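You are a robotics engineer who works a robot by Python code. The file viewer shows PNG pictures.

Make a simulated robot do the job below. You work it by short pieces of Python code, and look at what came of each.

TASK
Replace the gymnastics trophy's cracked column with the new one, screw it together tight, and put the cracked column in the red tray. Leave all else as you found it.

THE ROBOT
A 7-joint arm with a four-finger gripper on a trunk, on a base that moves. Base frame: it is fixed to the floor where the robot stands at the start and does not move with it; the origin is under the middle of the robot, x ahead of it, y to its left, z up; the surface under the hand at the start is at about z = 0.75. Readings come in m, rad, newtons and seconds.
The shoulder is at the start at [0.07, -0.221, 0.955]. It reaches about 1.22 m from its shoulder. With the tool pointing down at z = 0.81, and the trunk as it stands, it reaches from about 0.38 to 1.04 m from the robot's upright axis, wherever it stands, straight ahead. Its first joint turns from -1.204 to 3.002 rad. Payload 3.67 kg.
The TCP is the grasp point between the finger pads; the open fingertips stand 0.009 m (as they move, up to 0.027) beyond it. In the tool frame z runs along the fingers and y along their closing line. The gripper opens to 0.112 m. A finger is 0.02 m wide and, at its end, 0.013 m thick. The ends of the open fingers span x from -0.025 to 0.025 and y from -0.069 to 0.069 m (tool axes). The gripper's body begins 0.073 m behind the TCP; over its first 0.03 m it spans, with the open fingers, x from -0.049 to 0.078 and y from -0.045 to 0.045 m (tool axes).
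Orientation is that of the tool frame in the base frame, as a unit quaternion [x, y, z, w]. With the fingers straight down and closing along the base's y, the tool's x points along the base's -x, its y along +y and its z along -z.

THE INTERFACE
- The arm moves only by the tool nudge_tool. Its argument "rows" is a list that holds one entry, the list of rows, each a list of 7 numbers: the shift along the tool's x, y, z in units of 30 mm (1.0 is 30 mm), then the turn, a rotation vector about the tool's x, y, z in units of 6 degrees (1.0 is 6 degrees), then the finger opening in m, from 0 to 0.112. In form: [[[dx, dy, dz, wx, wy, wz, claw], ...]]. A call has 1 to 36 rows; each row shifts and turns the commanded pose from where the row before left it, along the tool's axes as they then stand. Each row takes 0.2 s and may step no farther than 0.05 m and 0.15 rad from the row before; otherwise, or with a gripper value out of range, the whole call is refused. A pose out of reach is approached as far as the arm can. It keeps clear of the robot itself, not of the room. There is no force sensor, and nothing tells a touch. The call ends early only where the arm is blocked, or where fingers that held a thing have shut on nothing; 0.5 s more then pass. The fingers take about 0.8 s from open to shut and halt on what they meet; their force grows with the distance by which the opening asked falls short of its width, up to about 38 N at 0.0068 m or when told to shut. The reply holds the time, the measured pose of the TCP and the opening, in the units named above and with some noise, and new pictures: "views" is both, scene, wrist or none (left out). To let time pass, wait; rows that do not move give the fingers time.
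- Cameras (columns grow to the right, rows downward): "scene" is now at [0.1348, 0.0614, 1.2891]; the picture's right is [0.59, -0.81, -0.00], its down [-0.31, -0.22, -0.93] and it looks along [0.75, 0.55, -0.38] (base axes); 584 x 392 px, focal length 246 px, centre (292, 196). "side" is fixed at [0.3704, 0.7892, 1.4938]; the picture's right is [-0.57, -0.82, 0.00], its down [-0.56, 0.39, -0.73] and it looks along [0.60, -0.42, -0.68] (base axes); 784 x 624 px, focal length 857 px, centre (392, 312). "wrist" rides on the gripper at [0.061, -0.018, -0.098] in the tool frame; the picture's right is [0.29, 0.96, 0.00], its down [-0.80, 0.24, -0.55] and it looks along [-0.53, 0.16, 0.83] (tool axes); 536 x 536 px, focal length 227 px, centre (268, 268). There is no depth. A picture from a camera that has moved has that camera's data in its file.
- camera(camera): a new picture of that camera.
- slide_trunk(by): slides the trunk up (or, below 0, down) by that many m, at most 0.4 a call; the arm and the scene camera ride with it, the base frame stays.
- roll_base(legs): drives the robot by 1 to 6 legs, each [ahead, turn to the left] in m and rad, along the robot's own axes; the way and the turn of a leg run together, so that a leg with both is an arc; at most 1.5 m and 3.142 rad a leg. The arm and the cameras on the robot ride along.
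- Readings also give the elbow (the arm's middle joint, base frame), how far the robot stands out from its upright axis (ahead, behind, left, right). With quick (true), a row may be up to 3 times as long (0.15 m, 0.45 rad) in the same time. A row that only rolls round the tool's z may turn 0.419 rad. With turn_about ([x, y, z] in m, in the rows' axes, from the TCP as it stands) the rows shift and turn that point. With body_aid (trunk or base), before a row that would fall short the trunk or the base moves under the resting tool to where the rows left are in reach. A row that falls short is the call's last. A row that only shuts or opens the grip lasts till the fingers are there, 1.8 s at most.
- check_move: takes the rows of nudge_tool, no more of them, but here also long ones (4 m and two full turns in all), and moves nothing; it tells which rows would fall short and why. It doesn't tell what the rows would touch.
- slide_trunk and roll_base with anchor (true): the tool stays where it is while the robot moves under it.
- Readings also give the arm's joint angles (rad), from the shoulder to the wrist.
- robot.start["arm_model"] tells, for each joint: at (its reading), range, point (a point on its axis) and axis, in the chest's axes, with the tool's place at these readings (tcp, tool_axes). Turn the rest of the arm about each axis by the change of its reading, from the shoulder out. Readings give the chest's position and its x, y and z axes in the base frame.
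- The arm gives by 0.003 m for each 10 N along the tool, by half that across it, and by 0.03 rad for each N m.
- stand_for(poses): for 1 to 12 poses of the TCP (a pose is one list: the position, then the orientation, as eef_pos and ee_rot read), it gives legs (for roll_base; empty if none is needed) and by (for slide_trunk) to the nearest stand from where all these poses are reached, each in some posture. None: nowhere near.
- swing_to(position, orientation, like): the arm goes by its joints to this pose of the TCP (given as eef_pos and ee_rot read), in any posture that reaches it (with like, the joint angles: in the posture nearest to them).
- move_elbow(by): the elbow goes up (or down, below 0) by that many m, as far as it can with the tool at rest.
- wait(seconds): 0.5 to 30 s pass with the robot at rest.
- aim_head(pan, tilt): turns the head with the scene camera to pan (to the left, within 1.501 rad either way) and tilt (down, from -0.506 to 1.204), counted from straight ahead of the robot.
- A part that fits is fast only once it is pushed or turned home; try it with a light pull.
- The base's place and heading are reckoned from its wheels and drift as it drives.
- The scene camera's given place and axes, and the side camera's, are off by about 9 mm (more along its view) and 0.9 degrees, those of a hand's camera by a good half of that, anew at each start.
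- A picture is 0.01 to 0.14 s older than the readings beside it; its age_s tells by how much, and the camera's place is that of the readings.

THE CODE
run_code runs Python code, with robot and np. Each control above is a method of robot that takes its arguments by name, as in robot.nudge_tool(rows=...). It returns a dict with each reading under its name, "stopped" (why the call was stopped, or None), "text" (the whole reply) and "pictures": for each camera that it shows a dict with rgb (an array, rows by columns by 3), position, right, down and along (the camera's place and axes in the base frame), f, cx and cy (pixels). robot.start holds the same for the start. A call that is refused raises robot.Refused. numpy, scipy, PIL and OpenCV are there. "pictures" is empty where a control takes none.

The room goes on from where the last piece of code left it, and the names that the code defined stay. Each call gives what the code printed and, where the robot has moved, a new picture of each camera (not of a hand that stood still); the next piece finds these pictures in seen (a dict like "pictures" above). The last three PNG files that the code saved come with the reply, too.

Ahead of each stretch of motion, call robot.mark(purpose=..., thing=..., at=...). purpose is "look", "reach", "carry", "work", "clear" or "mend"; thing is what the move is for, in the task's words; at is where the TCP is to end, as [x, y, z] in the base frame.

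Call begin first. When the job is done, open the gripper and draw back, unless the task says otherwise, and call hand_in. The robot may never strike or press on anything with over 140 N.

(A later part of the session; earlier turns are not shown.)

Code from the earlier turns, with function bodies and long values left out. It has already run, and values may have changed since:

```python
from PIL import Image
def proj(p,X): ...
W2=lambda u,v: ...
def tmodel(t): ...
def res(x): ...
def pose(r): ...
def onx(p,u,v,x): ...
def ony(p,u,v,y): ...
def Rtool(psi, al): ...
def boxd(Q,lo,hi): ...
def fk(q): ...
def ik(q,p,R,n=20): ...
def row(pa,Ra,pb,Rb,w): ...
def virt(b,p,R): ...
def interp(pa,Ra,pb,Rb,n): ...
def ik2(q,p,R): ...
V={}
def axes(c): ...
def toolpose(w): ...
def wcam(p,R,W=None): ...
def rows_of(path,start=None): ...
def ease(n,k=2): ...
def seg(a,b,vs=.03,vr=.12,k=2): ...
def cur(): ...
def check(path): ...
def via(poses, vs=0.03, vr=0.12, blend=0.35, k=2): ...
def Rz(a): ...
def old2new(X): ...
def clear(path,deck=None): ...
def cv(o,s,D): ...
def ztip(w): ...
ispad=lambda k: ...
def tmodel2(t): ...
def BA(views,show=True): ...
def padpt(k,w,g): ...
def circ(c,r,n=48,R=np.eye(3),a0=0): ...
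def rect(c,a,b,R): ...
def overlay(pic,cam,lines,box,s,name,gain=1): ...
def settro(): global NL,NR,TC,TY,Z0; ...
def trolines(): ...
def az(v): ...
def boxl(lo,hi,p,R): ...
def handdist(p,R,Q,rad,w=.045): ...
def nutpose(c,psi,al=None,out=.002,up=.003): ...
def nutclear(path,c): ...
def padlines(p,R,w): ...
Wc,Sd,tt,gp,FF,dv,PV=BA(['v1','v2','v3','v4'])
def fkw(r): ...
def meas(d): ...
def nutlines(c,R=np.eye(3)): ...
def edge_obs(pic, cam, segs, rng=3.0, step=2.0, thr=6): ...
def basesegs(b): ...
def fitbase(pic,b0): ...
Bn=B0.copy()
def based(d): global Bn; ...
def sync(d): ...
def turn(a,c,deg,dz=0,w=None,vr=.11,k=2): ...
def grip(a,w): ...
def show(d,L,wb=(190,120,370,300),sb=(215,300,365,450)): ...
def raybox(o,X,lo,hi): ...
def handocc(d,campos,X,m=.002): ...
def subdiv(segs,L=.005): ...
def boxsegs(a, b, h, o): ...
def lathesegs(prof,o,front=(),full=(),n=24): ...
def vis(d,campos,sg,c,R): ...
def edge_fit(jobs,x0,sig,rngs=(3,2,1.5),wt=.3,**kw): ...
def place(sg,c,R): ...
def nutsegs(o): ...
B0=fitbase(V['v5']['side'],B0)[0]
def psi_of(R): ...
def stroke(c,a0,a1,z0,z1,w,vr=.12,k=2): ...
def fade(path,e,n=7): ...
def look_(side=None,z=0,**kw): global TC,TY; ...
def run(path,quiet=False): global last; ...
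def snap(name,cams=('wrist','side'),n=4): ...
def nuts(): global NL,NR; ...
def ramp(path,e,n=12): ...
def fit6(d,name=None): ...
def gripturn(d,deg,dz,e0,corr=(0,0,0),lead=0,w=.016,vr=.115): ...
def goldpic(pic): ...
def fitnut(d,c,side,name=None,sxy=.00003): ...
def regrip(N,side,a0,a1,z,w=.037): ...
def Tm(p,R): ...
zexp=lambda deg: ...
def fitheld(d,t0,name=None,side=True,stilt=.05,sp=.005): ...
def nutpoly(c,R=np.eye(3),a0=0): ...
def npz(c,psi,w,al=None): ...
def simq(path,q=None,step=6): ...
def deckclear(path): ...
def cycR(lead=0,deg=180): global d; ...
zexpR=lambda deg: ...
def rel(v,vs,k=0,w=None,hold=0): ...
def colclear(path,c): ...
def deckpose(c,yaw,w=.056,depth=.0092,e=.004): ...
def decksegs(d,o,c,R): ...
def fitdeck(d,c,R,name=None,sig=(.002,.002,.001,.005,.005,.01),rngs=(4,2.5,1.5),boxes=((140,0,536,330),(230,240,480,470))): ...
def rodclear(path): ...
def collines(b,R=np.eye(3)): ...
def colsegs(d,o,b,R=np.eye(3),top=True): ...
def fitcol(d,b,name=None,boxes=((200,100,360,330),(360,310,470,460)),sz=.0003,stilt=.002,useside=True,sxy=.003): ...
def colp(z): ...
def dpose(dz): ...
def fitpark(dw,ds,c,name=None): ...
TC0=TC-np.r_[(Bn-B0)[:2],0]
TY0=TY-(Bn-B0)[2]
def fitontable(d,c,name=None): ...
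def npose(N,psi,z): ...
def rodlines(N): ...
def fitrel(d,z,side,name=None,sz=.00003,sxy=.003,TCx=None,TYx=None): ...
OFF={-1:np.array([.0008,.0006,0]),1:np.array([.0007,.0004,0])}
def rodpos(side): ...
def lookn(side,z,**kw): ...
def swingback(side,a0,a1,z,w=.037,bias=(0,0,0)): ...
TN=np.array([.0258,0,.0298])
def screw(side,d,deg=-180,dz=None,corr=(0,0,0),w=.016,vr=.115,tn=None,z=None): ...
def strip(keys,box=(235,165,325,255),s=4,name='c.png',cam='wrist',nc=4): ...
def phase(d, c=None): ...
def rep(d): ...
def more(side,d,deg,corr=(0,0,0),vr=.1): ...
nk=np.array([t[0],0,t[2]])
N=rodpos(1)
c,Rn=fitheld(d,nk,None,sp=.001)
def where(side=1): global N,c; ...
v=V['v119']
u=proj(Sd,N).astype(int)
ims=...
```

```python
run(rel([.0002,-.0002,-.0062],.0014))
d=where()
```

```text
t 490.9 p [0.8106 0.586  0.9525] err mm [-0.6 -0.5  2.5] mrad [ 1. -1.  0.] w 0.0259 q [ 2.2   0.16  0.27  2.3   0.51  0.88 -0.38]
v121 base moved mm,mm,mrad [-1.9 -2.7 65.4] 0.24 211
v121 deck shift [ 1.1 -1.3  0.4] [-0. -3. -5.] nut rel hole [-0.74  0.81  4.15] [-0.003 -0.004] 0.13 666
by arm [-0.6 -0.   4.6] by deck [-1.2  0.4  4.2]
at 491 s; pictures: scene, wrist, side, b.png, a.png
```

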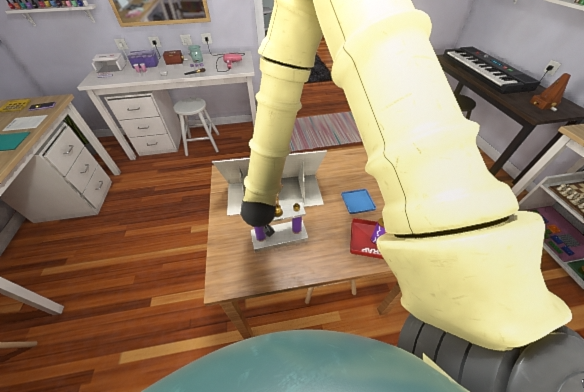

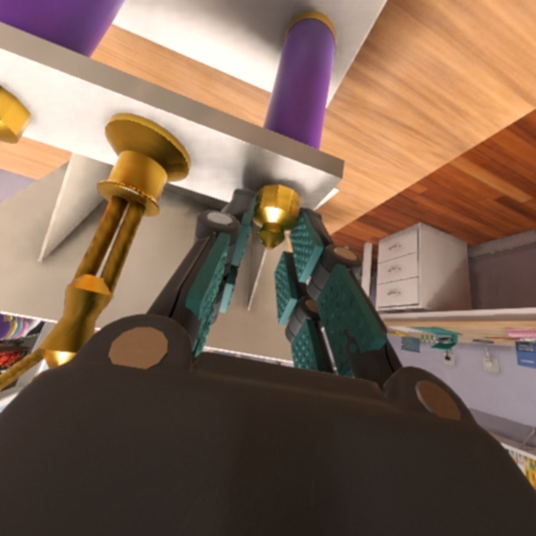

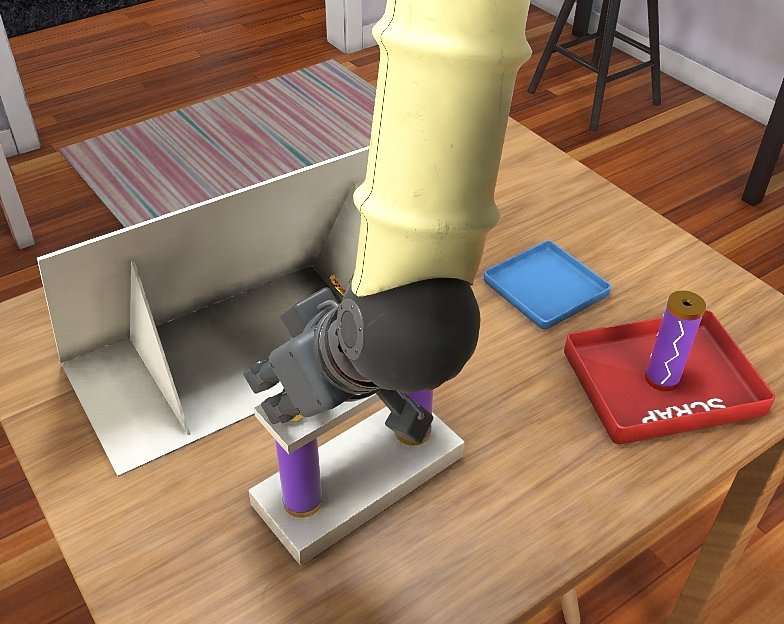

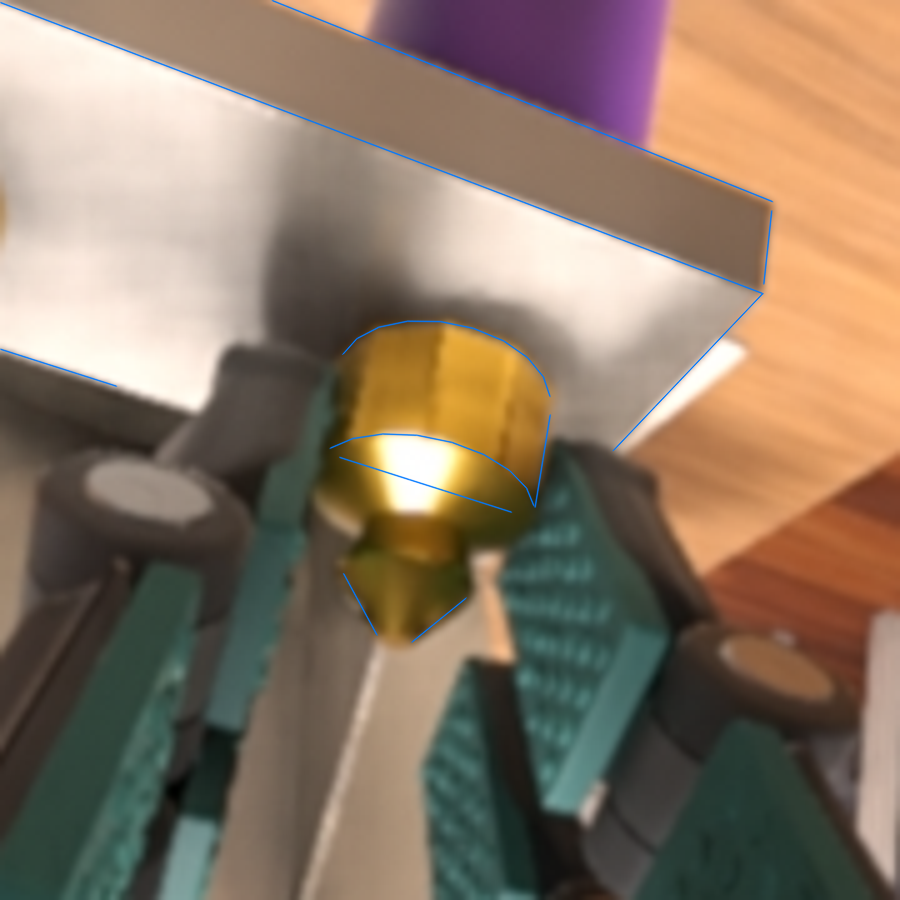

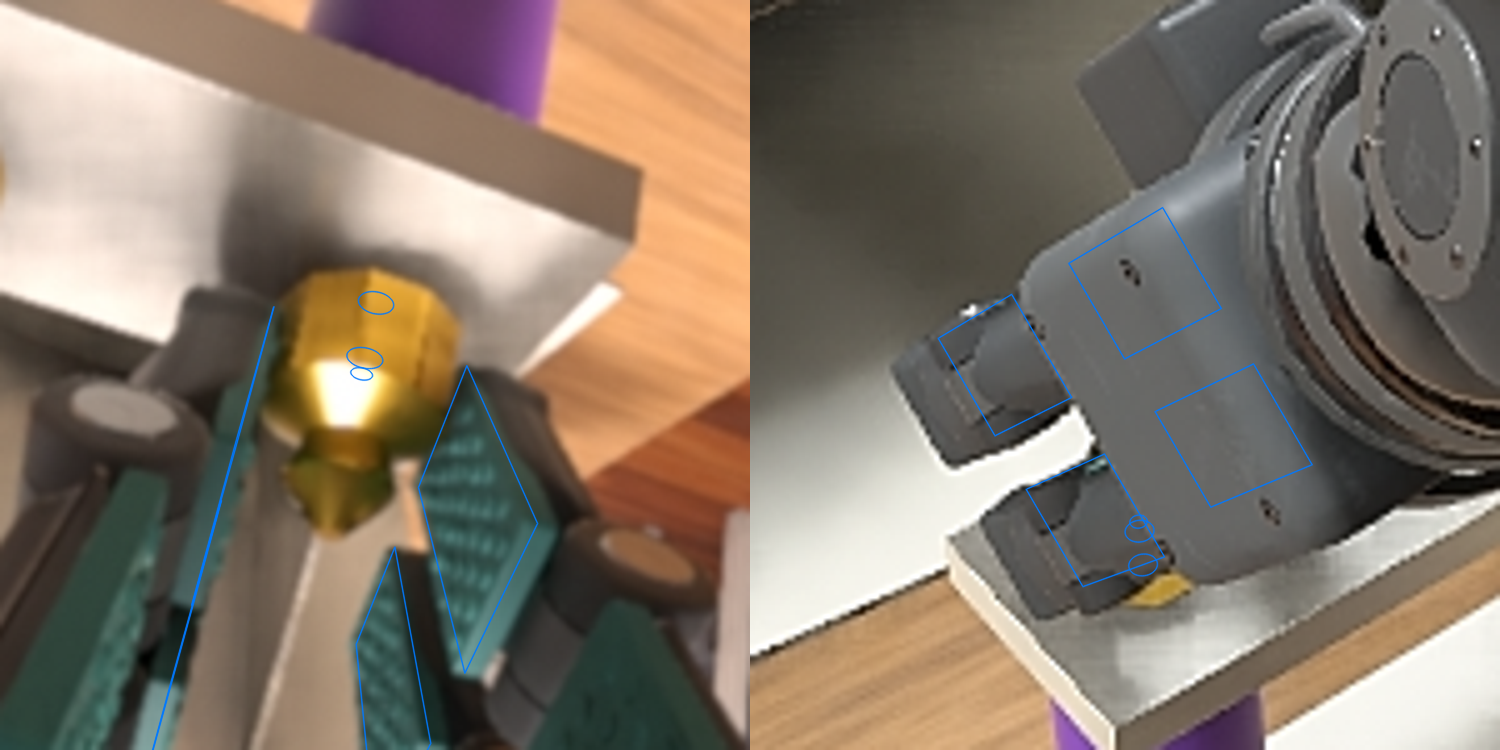

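```python
OFF[1]=np.array([0,.0009,0])
pth=ramp(turn(cur(),c+[.0004,0,0],-180,-.0004,vr=.115),(-.0005,.0012,0),20)
txt=check(pth)['text'];print(len(pth),txt[:300],clear(pth));assert 'every row' in txt
robot.mark(purpose="work",thing="screw left finial nut onto the trophy's rod",at=[float(x) for x in pth[-1][0]])
run(pth);d=lookn(1,.0033,name='c.png');rep(d)
d,e0=swingback(1,188,8,.003,bias=(0,0,.0005));rep(d)
show(d,rodlines(rodpos(1)))
```

```text
30 every row is in reach (np.float64(0.0174), np.float64(0.0402))
t 497.2 p [0.8127 0.5867 0.9515] err mm [ 2.  -0.2 -0.6] mrad [-5.  1.  7.] w 0.0259 q [1.93 0.48 0.61 1.64 2.57 1.28 0.71]
v122 base moved mm,mm,mrad [-2.  -3.  63.7] 0.2 214
deck shift [ 1.  -1.3  0.1] [-4.  3. -1.] nut above hole [0.   0.9  3.29] 0.17 522
nut in tool [0.0243 0.0006 0.031 ] psi 8.1
>> psi 8.1 phase -9.9 rel hand -18.0 q 0.79 trophy yaw 5.44 w 0.0259
t 503.3 p [0.8108 0.5893 0.9509] err mm [-0.4  3.8 -1.6] mrad [ 4. -1. -8.] w 0.037 q [ 2.15  0.29  0.36  2.3   0.56  0.97 -0.52]
v123 base moved mm,mm,mrad [-1.9 -2.7 65.7] 0.29 213
deck shift [ 1.4 -0.7  1.1] [-1. -4. -7.] nut above hole [-0.    0.9   3.28] 0.15 652
nut in tool [ 0.0239 -0.003   0.0288] psi -172.6
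>> psi -172.6 phase -10.2 rel hand -17.6 q 0.94 trophy yaw 5.55 w 0.037
at 503 s; pictures: scene, wrist, side, c.png, b.png, a.png
```

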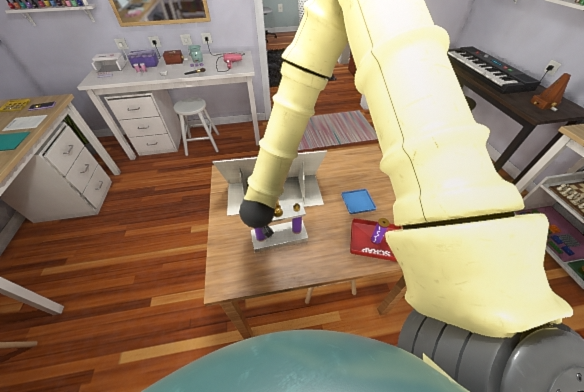

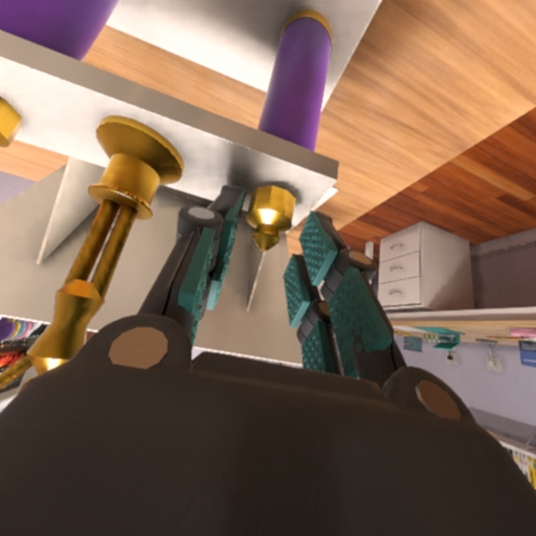

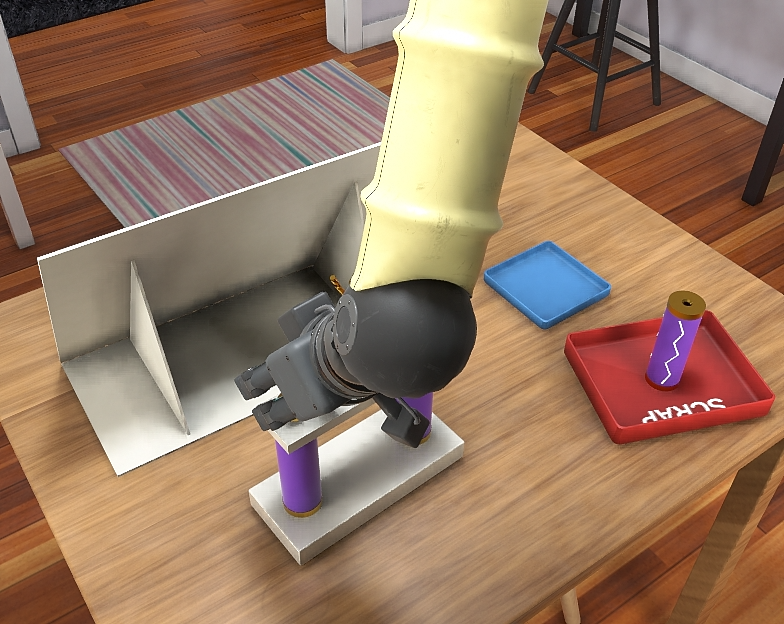

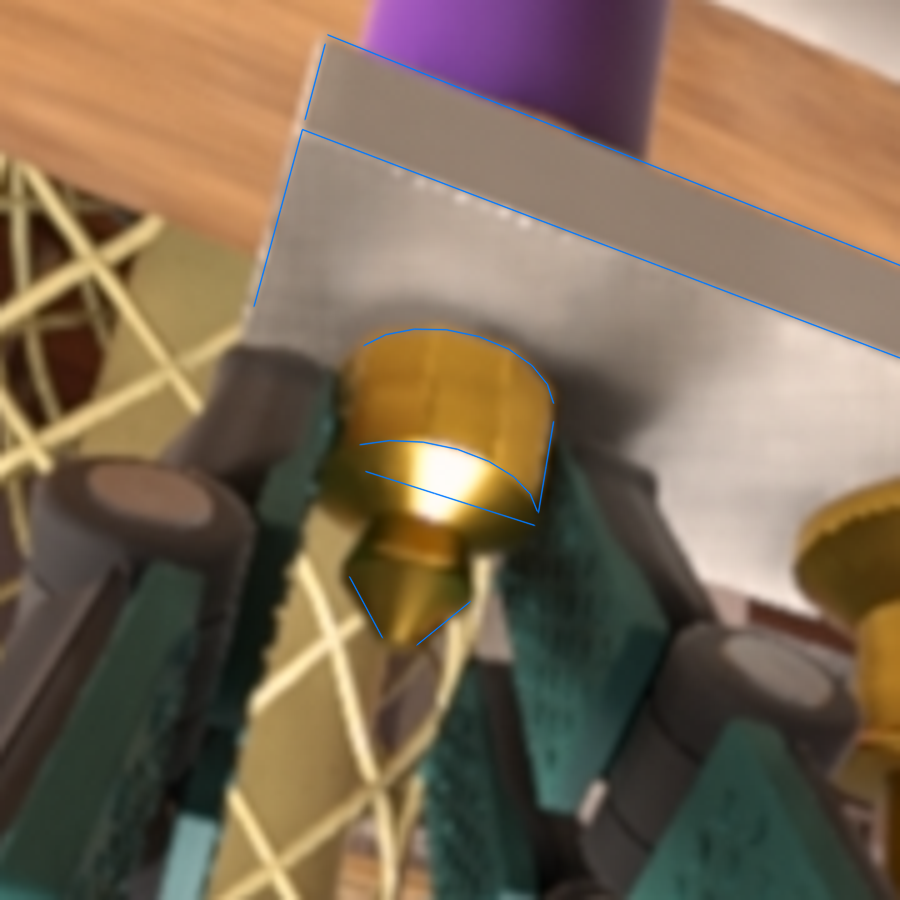

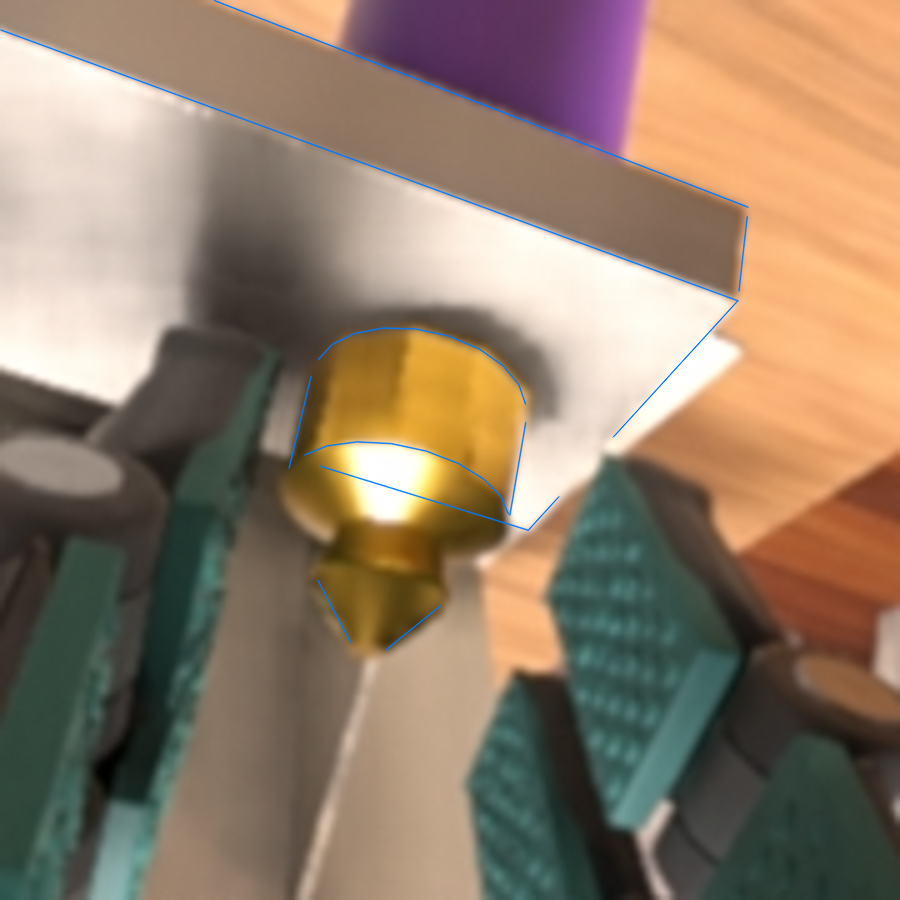

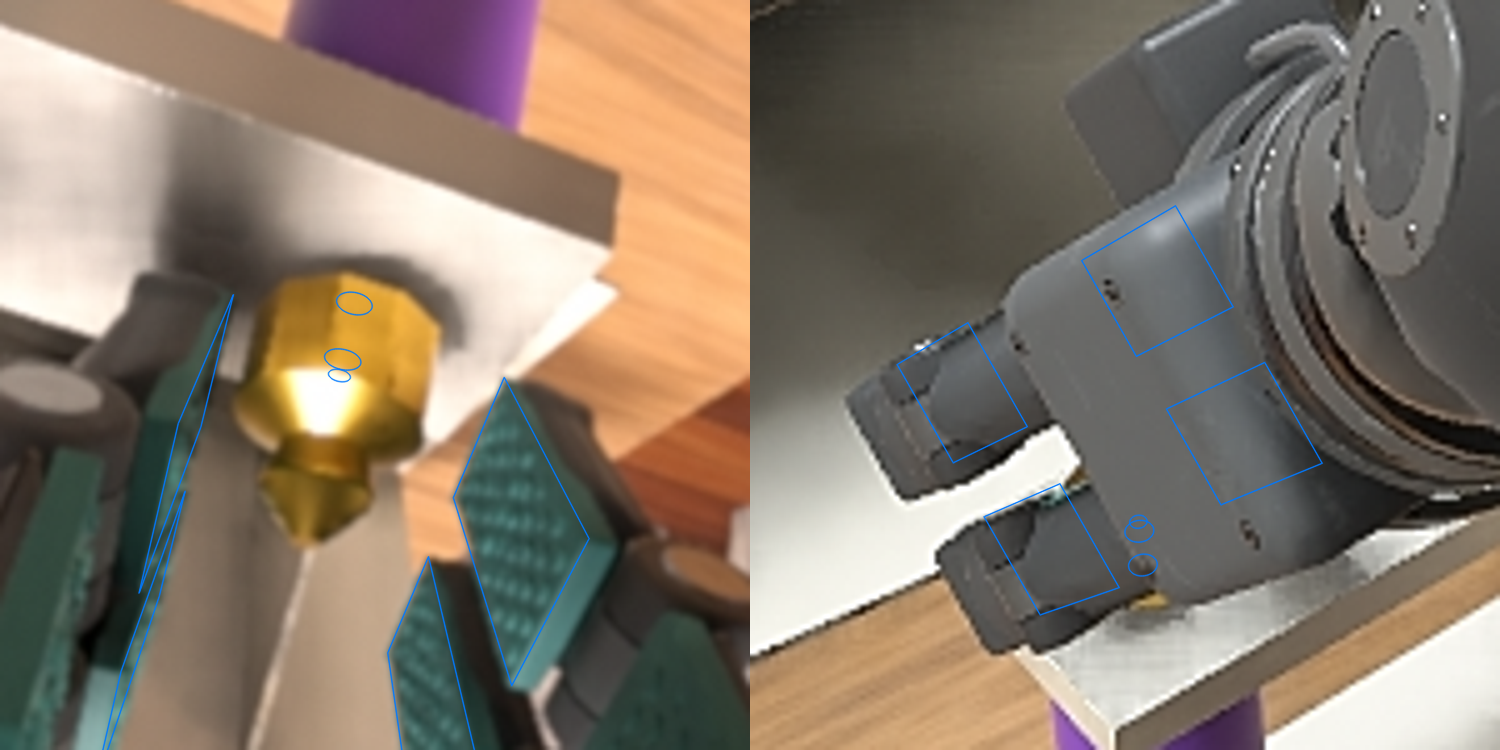

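```python
zs=.0032
d=screw(1,d,corr=(-.001,.002,-.001),z=zs,tn=np.array([.0255,0,.0298]));zs-=.00041;rep(d)
d,e0=swingback(1,188,8,zs,bias=(.0005,-.002,.001));rep(d)
d=screw(1,d,corr=(-.001,.002,-.001),z=zs,tn=np.array([.0255,0,.0298]));zs-=.00041;rep(d)
show(d,rodlines(rodpos(1)))
```

```text
t 510.2 p [0.8115 0.5868 0.9509] err mm [ 1.1 -1.3 -0.5] mrad [ 2. 11. -3.] w 0.025 q [1.92 0.49 0.62 1.64 2.57 1.28 0.72]
v124 base moved mm,mm,mrad [-2.4 -2.9 70.2] 0.18 213
deck shift [ 1.5 -0.2  0.1] [-6.  3. -0.] nut above hole [0.   0.9  2.96] 0.19 502
nut in tool [ 0.025  -0.0003  0.0298] psi 7.3
>> psi 7.3 phase -10.8 rel hand 17.8 q 0.7 trophy yaw 5.81 w 0.025
t 516.1 p [0.8086 0.5846 0.9522] err mm [-2.1  1.  -0.5] mrad [-1. -4.  1.] w 0.0371 q [ 2.16  0.28  0.35  2.31  0.55  0.97 -0.52]
v125 base moved mm,mm,mrad [-2.6 -2.6 71.2] 0.26 209
deck shift [ 1.2 -1.1  0.6] [-0. -3. -5.] nut above hole [-0.    0.9   2.77] 0.15 671
nut in tool [0.0244 0.0016 0.0313] psi -171.9
>> psi -171.9 phase -10.3 rel hand 17.5 q 0.95 trophy yaw 5.87 w 0.0371
t 523.0 p [0.8091 0.5865 0.9516] err mm [-0.1 -1.1  1.2] mrad [-6.  0.  4.] w 0.0256 q [1.93 0.48 0.61 1.64 2.57 1.28 0.71]
v126 base moved mm,mm,mrad [-2.5 -2.7 72.1] 0.18 214
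deck shift [-0.  -0.1  0.3] [-5.  3.  0.] nut above hole [0.   0.9  2.47] 0.2 528
nut in tool [ 0.0253 -0.0003  0.0303] psi 8.0
>> psi 8.0 phase -10.9 rel hand 17.0 q 0.68 trophy yaw 5.91 w 0.0256
at 523 s; pictures: scene, wrist, side, b.png, a.png
```

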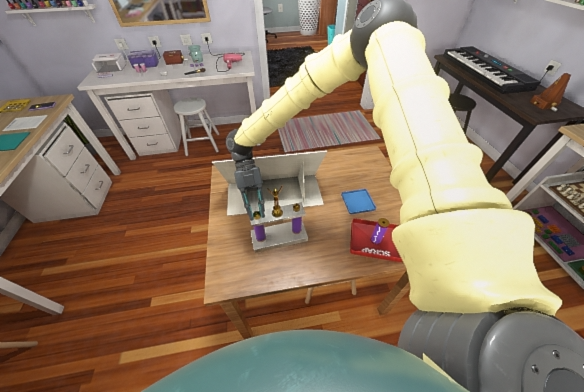

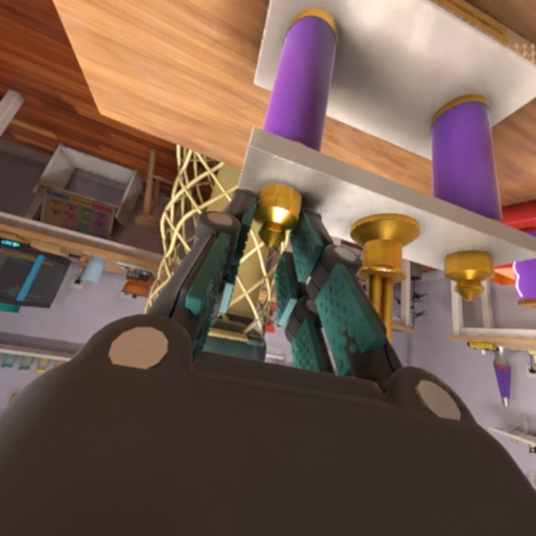

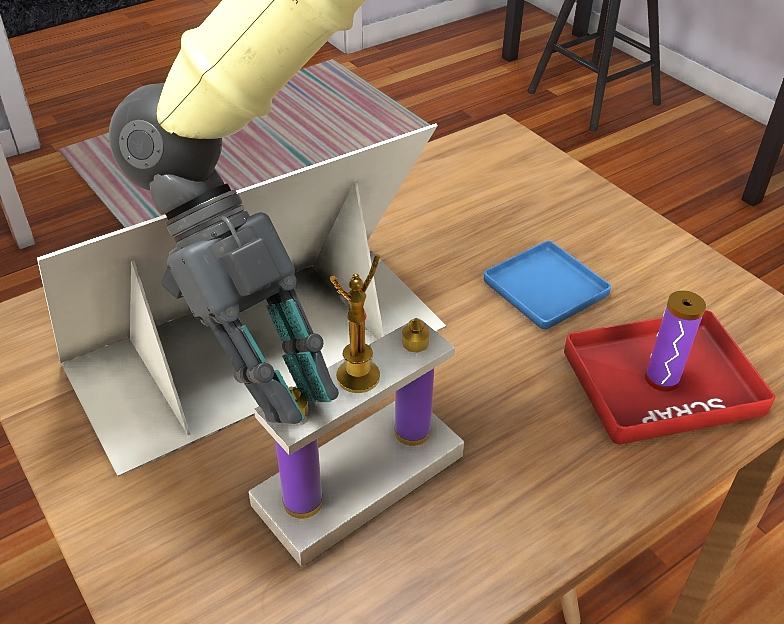

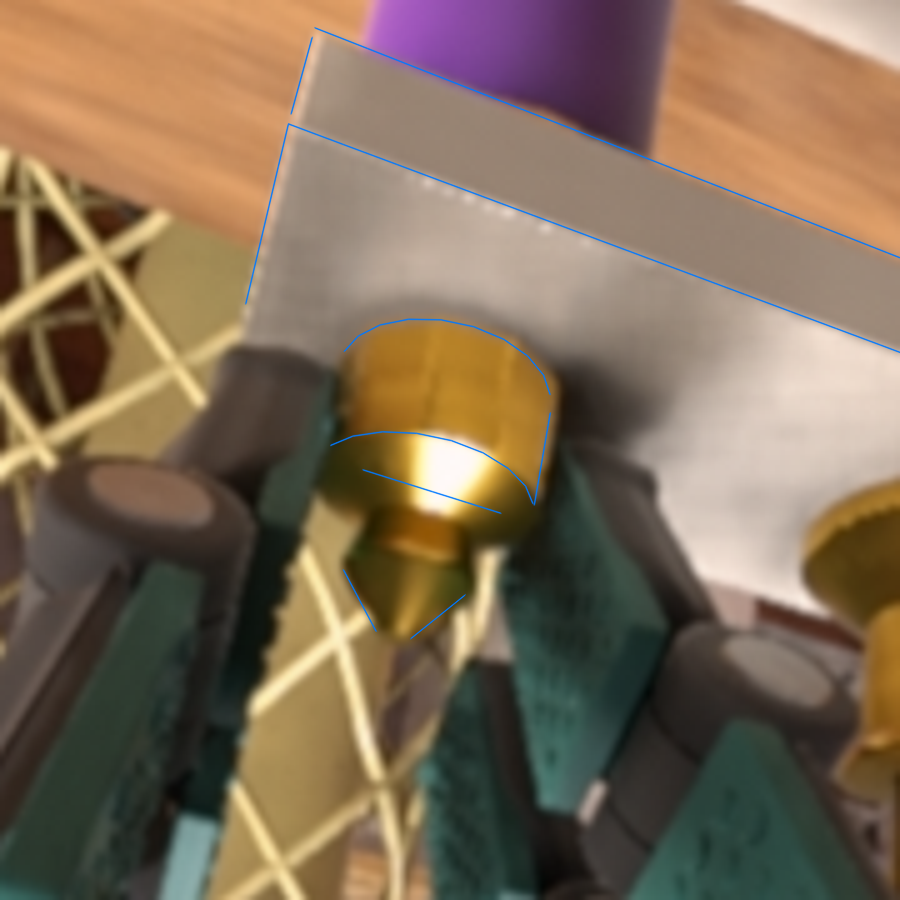

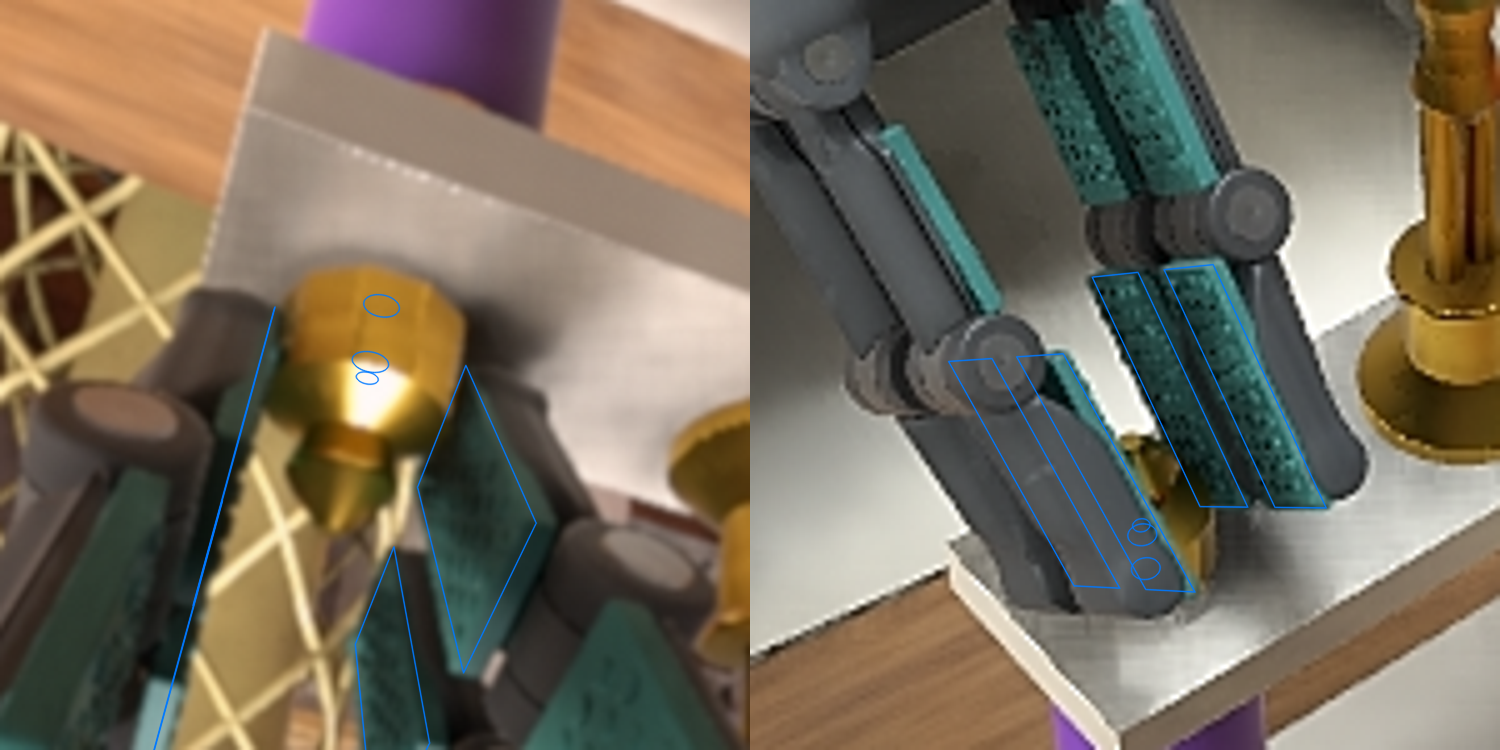

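```python
for i in range(4):
    d,e0=swingback(1,188,8,zs,bias=(.001,-.0015,.001));rep(d)
    assert np.abs(d['t']-TN).max()<.005
    d=screw(1,d,corr=(-.0007,.0018,-.001),z=zs,tn=np.array([.0257,0,.03]));zs-=.00042;rep(d)
    if abs((Bn-B0)[2]-.07)>.05: break
show(d,rodlines(rodpos(1)))
```

```text
t 528.9 p [0.812  0.5867 0.9526] err mm [1.  2.5 0.3] mrad [6. 1. 2.] w 0.0369 q [ 2.16  0.29  0.35  2.3   0.55  0.96 -0.52]
v127 base moved mm,mm,mrad [-2.5 -2.3 74.3] 0.23 212
deck shift [ 1.8 -0.7  0.7] [ 1. -3. -6.] nut above hole [-0.   0.9  2.3] 0.14 673
nut in tool [0.0268 0.0003 0.0301] psi -172.2
>> psi -172.2 phase -9.9 rel hand -17.7 q 0.95 trophy yaw 6.04 w 0.0369
t 536.0 p [0.8097 0.5869 0.9488] err mm [-0.2 -1.4 -1.6] mrad [-2.  2.  2.] w 0.0253 q [1.93 0.48 0.61 1.64 2.56 1.27 0.72]
v128 base moved mm,mm,mrad [-2.6 -2.6 74.6] 0.21 214
deck shift [ 0.3 -0.   0.1] [-4.  3. -1.] nut above hole [0.   0.9  2.05] 0.2 504
nut in tool [ 0.0244 -0.0003  0.0295] psi 7.9
>> psi 7.9 phase -9.2 rel hand -17.0 q 0.75 trophy yaw 6.06 w 0.0253
t 542.0 p [0.8101 0.5844 0.9519] err mm [-0.6  0.  -0. ] mrad [-1. -2. -3.] w 0.037 q [ 2.16  0.28  0.35  2.31  0.55  0.96 -0.52]
v129 base moved mm,mm,mrad [-2.6 -2.2 77. ] 0.29 210
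deck shift [ 1.5 -1.4  1.1] [-0. -3. -7.] nut above hole [-0.   0.9  1.9] 0.16 666
nut in tool [0.0257 0.002  0.0308] psi -172.1
>> psi -172.1 phase -9.6 rel hand -17.5 q 0.94 trophy yaw 6.2 w 0.037
t 548.8 p [0.8089 0.5869 0.9499] err mm [-0.5 -0.6 -0.4] mrad [-1.  2.  4.] w 0.0256 q [1.93 0.48 0.61 1.64 2.57 1.27 0.71]
v130 base moved mm,mm,mrad [-2.3 -2.2 79.5] 0.18 215
deck shift [ 0.3 -0.3  0.2] [-5.  3. -1.] nut above hole [0.   0.9  1.65] 0.21 520
nut in tool [ 0.0256 -0.0003  0.0303] psi 8.0
>> psi 8.0 phase -11.0 rel hand 17.0 q 0.72 trophy yaw 6.34 w 0.0256
t 554.9 p [0.8104 0.587  0.9494] err mm [-0.3  2.4 -2.1] mrad [ 6. -1. -1.] w 0.0373 q [ 2.15  0.28  0.35  2.3   0.55  0.96 -0.51]
v131 base moved mm,mm,mrad [-2.3 -1.8 82. ] 0.28 215
deck shift [ 1.3 -1.6  0.3] [ 1. -1. -5.] nut above hole [0.   0.9  1.37] 0.15 642
nut in tool [ 0.0254 -0.0003  0.0293] psi -172.3
>> psi -172.3 phase -9.3 rel hand -16.9 q 0.96 trophy yaw 6.49 w 0.0373
t 562.1 p [0.8094 0.5869 0.9508] err mm [ 0.4 -1.   1.8] mrad [-4.  1. -1.] w 0.0255 q [1.93 0.48 0.6  1.64 2.57 1.27 0.71]
v132 base moved mm,mm,mrad [-1.9 -1.9 85. ] 0.19 215
deck shift [ 0.2 -0.6  0.4] [-6.  3. -1.] nut above hole [0.   0.9  1.24] 0.19 515
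nut in tool [ 0.0259 -0.0004  0.0308] psi 7.5
>> psi 7.5 phase -11.5 rel hand 17.0 q 0.74 trophy yaw 6.66 w 0.0255
t 568.2 p [0.8105 0.5866 0.9493] err mm [-0.3  1.7 -1.8] mrad [1. 2. 6.] w 0.0372 q [ 2.15  0.28  0.35  2.3   0.54  0.95 -0.52]
v133 base moved mm,mm,mrad [-1.9 -1.5 87.9] 0.28 210
deck shift [ 1.2 -1.2  0.3] [ 1. -2. -6.] nut above hole [0.  0.9 1. ] 0.14 651
nut in tool [0.0259 0.0008 0.0295] psi -171.7
>> psi -171.7 phase -8.7 rel hand -17.0 q 0.96 trophy yaw 6.82 w 0.0372
t 575.4 p [0.8106 0.5876 0.9503] err mm [ 1.8 -0.7  1.7] mrad [-1. -4. -3.] w 0.0253 q [1.94 0.48 0.6  1.65 2.57 1.26 0.71]
v134 base moved mm,mm,mrad [-1.5 -1.6 90.7] 0.19 215
deck shift [ 1.  -0.2  0.3] [-5.  4. -0.] nut above hole [0.   0.9  0.81] 0.19 519
nut in tool [ 0.0251 -0.0002  0.031 ] psi 8.1
>> psi 8.1 phase -11.9 rel hand 16.1 q 0.75 trophy yaw 6.98 w 0.0253
at 575 s; pictures: scene, wrist, side, b.png, a.png
```

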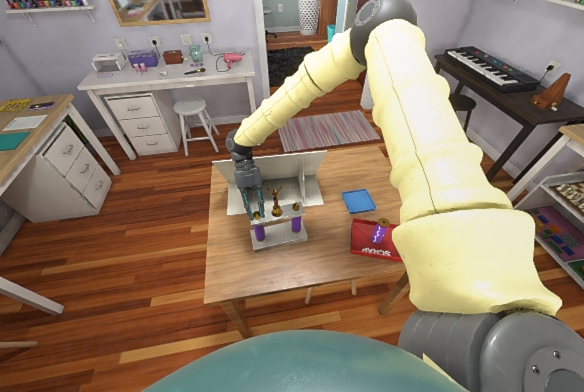

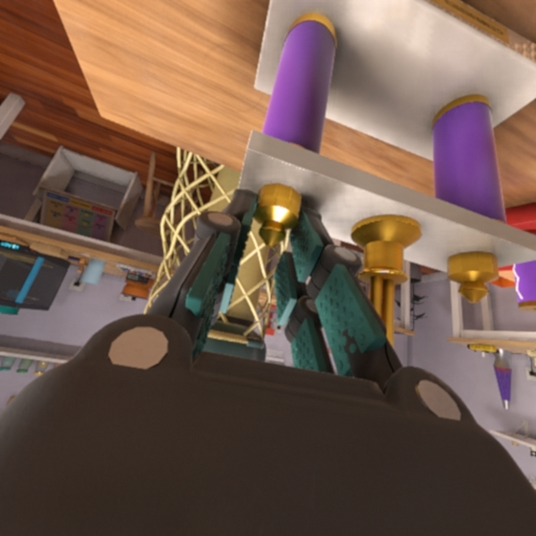

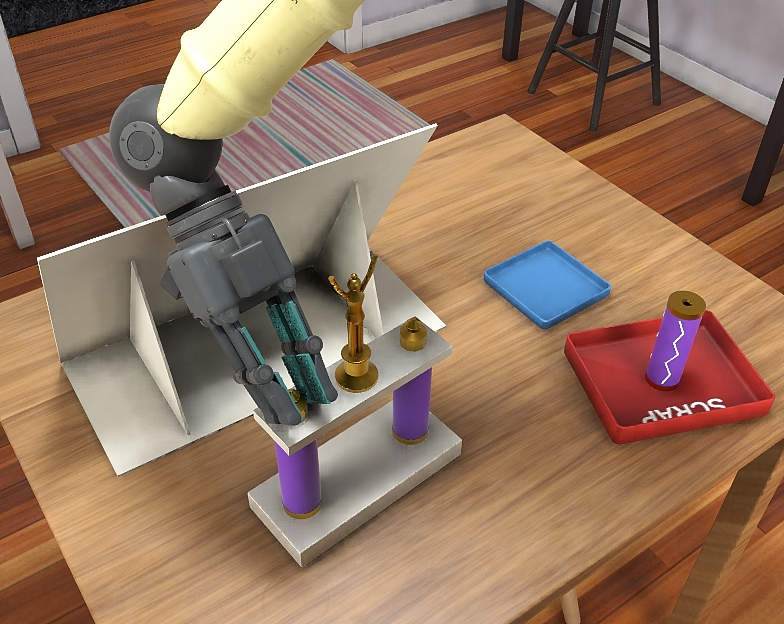

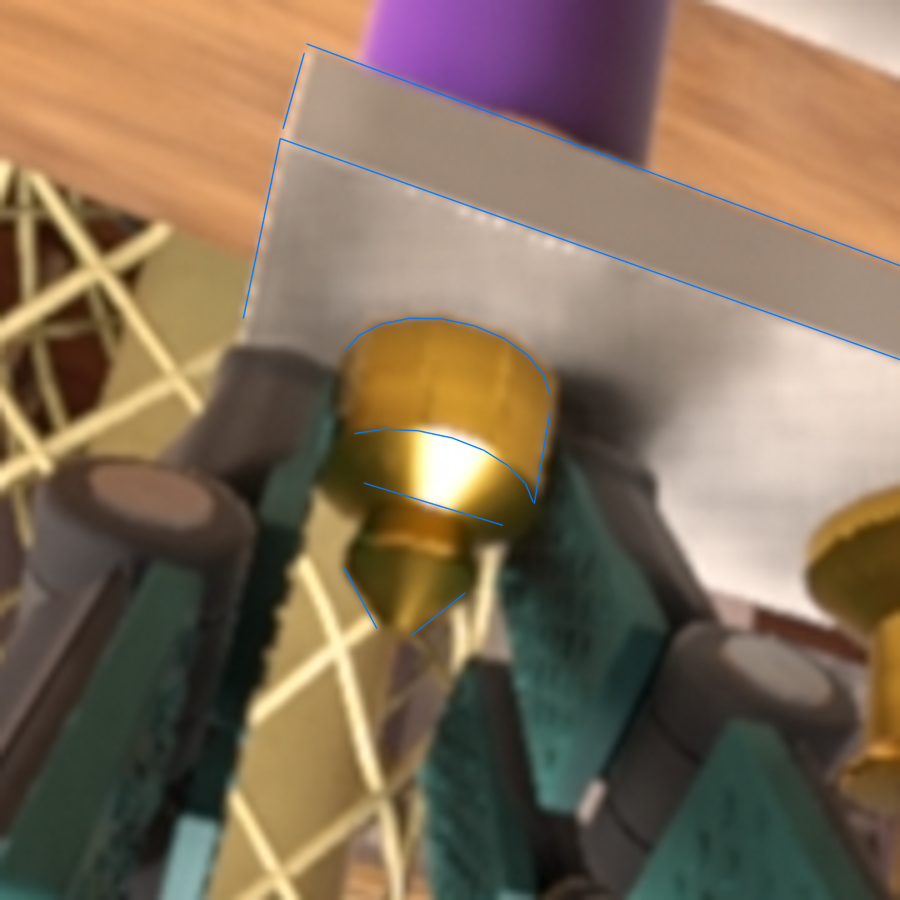

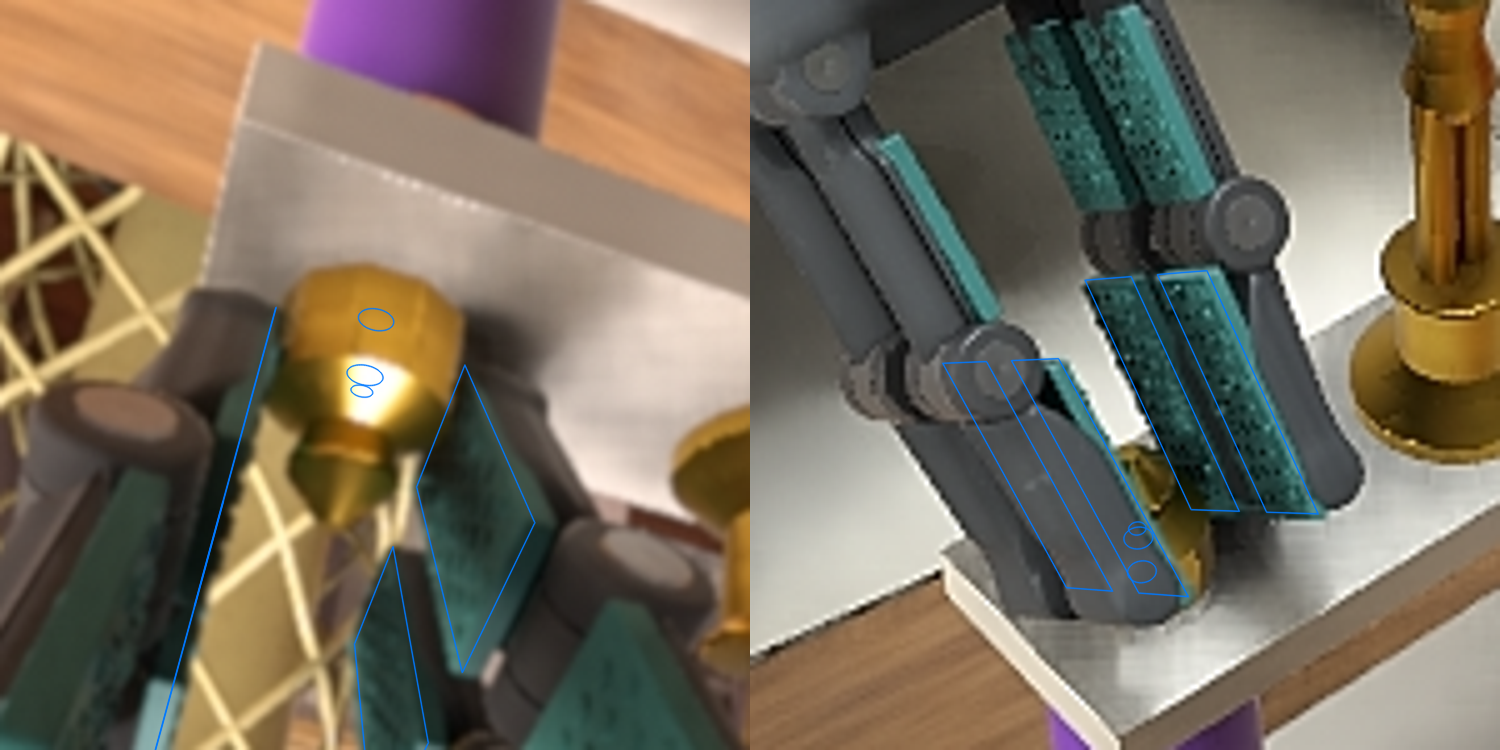

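```python
d,e0=swingback(1,188,8,zs,bias=(.001,-.0015,.0015));rep(d)
d=screw(1,d,corr=(-.0007,.0018,-.001),z=zs,tn=np.array([.0255,0,.0297]));zs-=.00042;rep(d)
show(d,rodlines(rodpos(1)))
```

```text
t 581.3 p [0.8097 0.5855 0.9495] err mm [-1.1  0.4 -1.6] mrad [ 0.  4. -2.] w 0.037 q [ 2.15  0.28  0.35  2.3   0.55  0.96 -0.52]
v135 base moved mm,mm,mrad [-1.5 -1.2 93.1] 0.27 212
deck shift [ 1.7 -1.3  0.1] [ 1. -3. -5.] nut above hole [0.   0.9  0.58] 0.16 642
nut in tool [0.0251 0.0011 0.0307] psi -172.1
>> psi -172.1 phase -8.6 rel hand -16.5 q 0.96 trophy yaw 7.12 w 0.037
t 588.2 p [0.8102 0.5885 0.9497] err mm [1.  0.1 2.1] mrad [ 1. -4.  6.] w 0.0256 q [1.94 0.48 0.61 1.65 2.57 1.26 0.71]
v136 base moved mm,mm,mrad [ -0.5  -0.8 103.6] 0.19 211
deck shift [ 0.4 -0.5  0.3] [-6.  3.  2.] nut above hole [0.   0.9  0.62] 0.22 512
nut in tool [0.0248 0.0001 0.0308] psi 8.2
>> psi 8.2 phase -9.6 rel hand -17.8 q 0.83 trophy yaw 7.72 w 0.0256
at 588 s; pictures: scene, wrist, side, b.png, a.png
```

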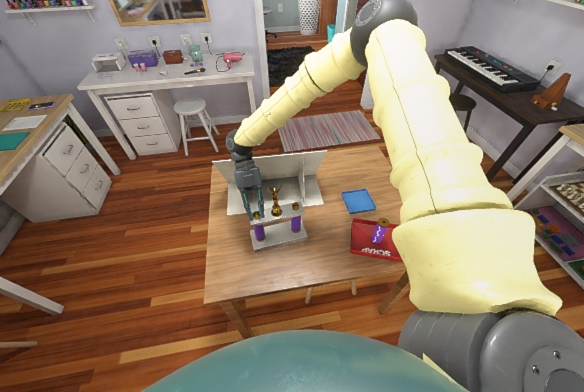

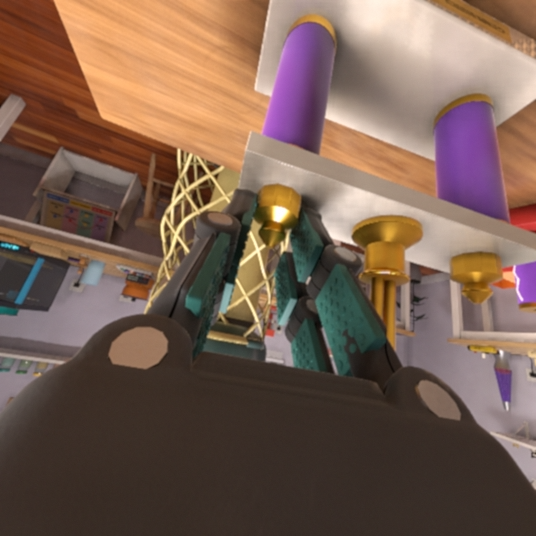

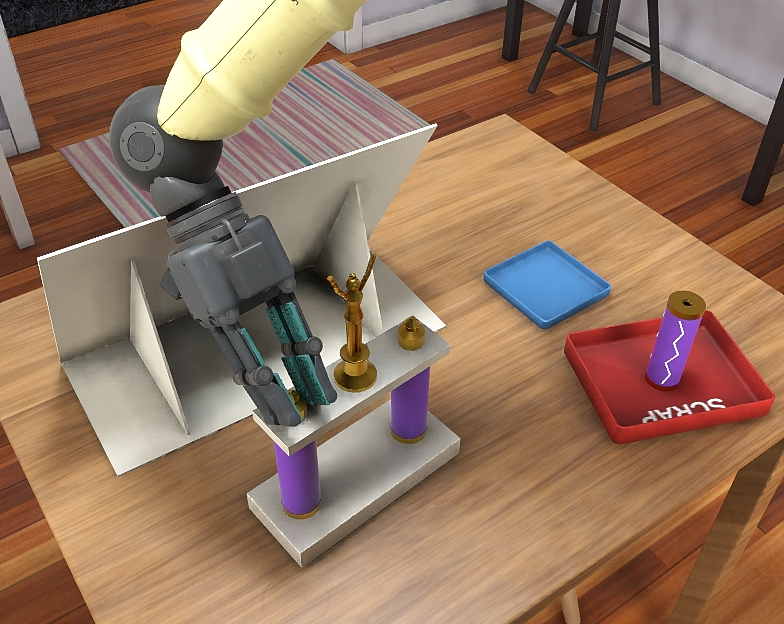

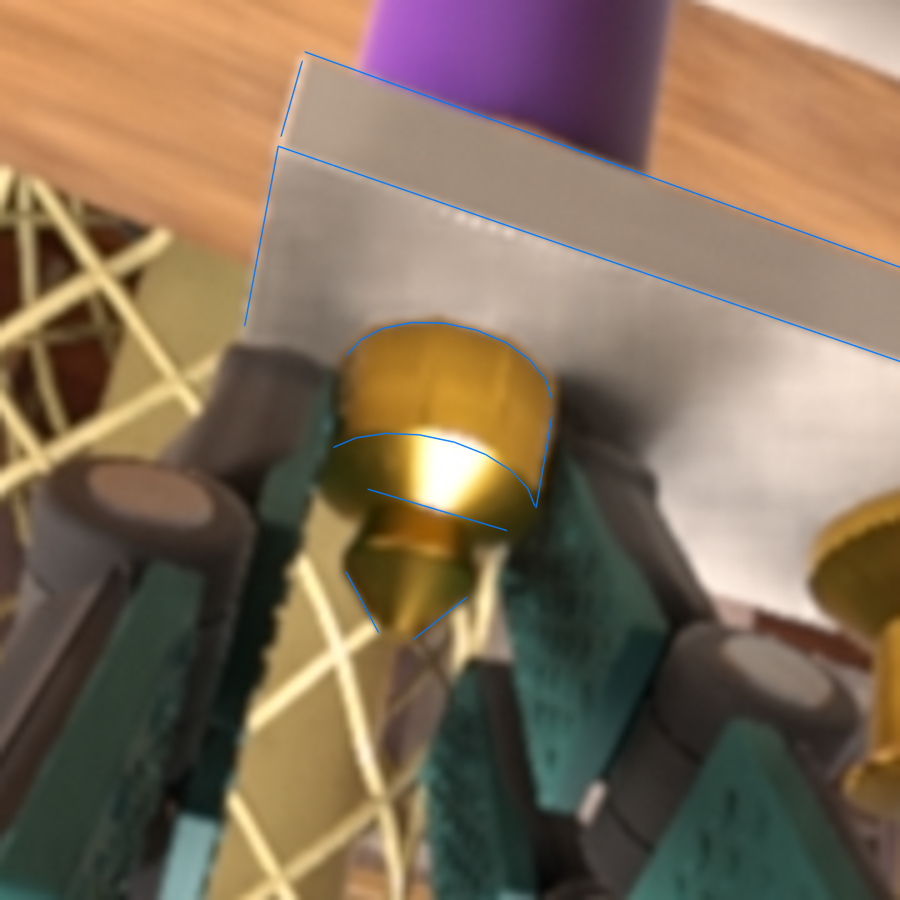

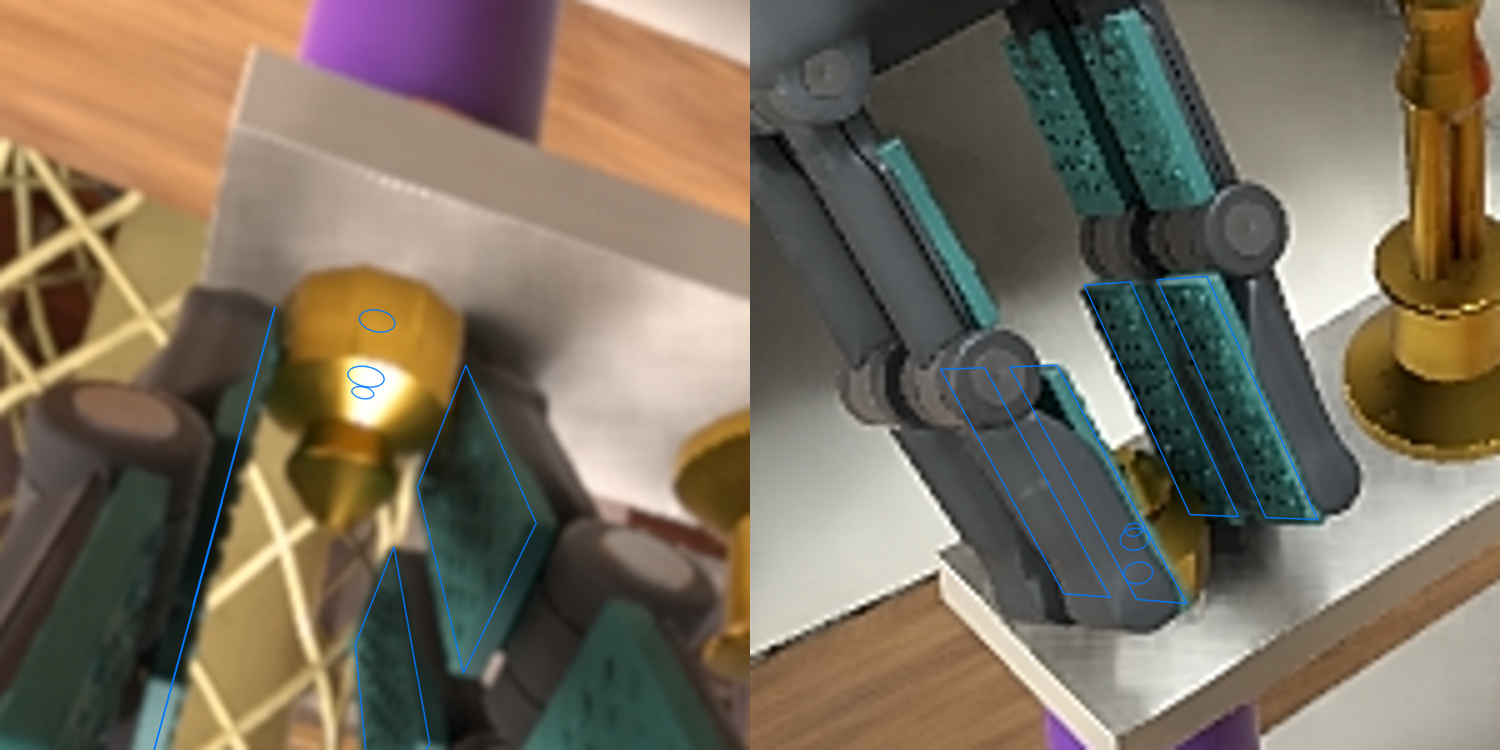

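```python
d,e0=swingback(1,152,8,.0002,bias=(.001,-.001,.002));rep(d)
d=screw(1,d,deg=-55,corr=(0,.0004,0),z=.0003,tn=np.array([.0253,0,.0295]),vr=.09,w=0.0);rep(d)
show(d,rodlines(rodpos(1)))
```

```text
t 593.4 p [0.8083 0.5884 0.9505] err mm [-2.6  1.9 -0.6] mrad [ 1.  6. -4.] w 0.0373 q [ 2.1   0.2   0.49  2.17  1.14  1.14 -0.34]
v137 base moved mm,mm,mrad [ -0.4  -0.5 105.9] 0.28 210
deck shift [ 1.3 -1.1  0.6] [-1. -1. -6.] nut above hole [0.   0.9  0.49] 0.23 488
nut in tool [0.0245 0.0007 0.0319] psi 151.9
>> psi 151.9 phase -9.8 rel hand -17.7 q 0.89 trophy yaw 7.85 w 0.0373
t 596.8 p [0.8117 0.5857 0.9484] err mm [ 1.3 -1.3 -0.7] mrad [-5.  2.  7.] w 0.0257 q [ 2.    0.22  0.59  1.86  1.83  1.35 -0.06]
v138 base moved mm,mm,mrad [ -0.4  -0.5 105.7] 0.3 212
deck shift [ 2.  -0.8  0. ] [ 1. -1. -1.] nut above hole [0.   0.9  0.74] 0.21 209
nut in tool [ 0.0273 -0.0001  0.0279] psi 97.4
>> psi 97.4 phase -5.7 rel hand 4.9 q 0.74 trophy yaw 7.84 w 0.0257
at 597 s; pictures: scene, wrist, side, b.png, a.png
```

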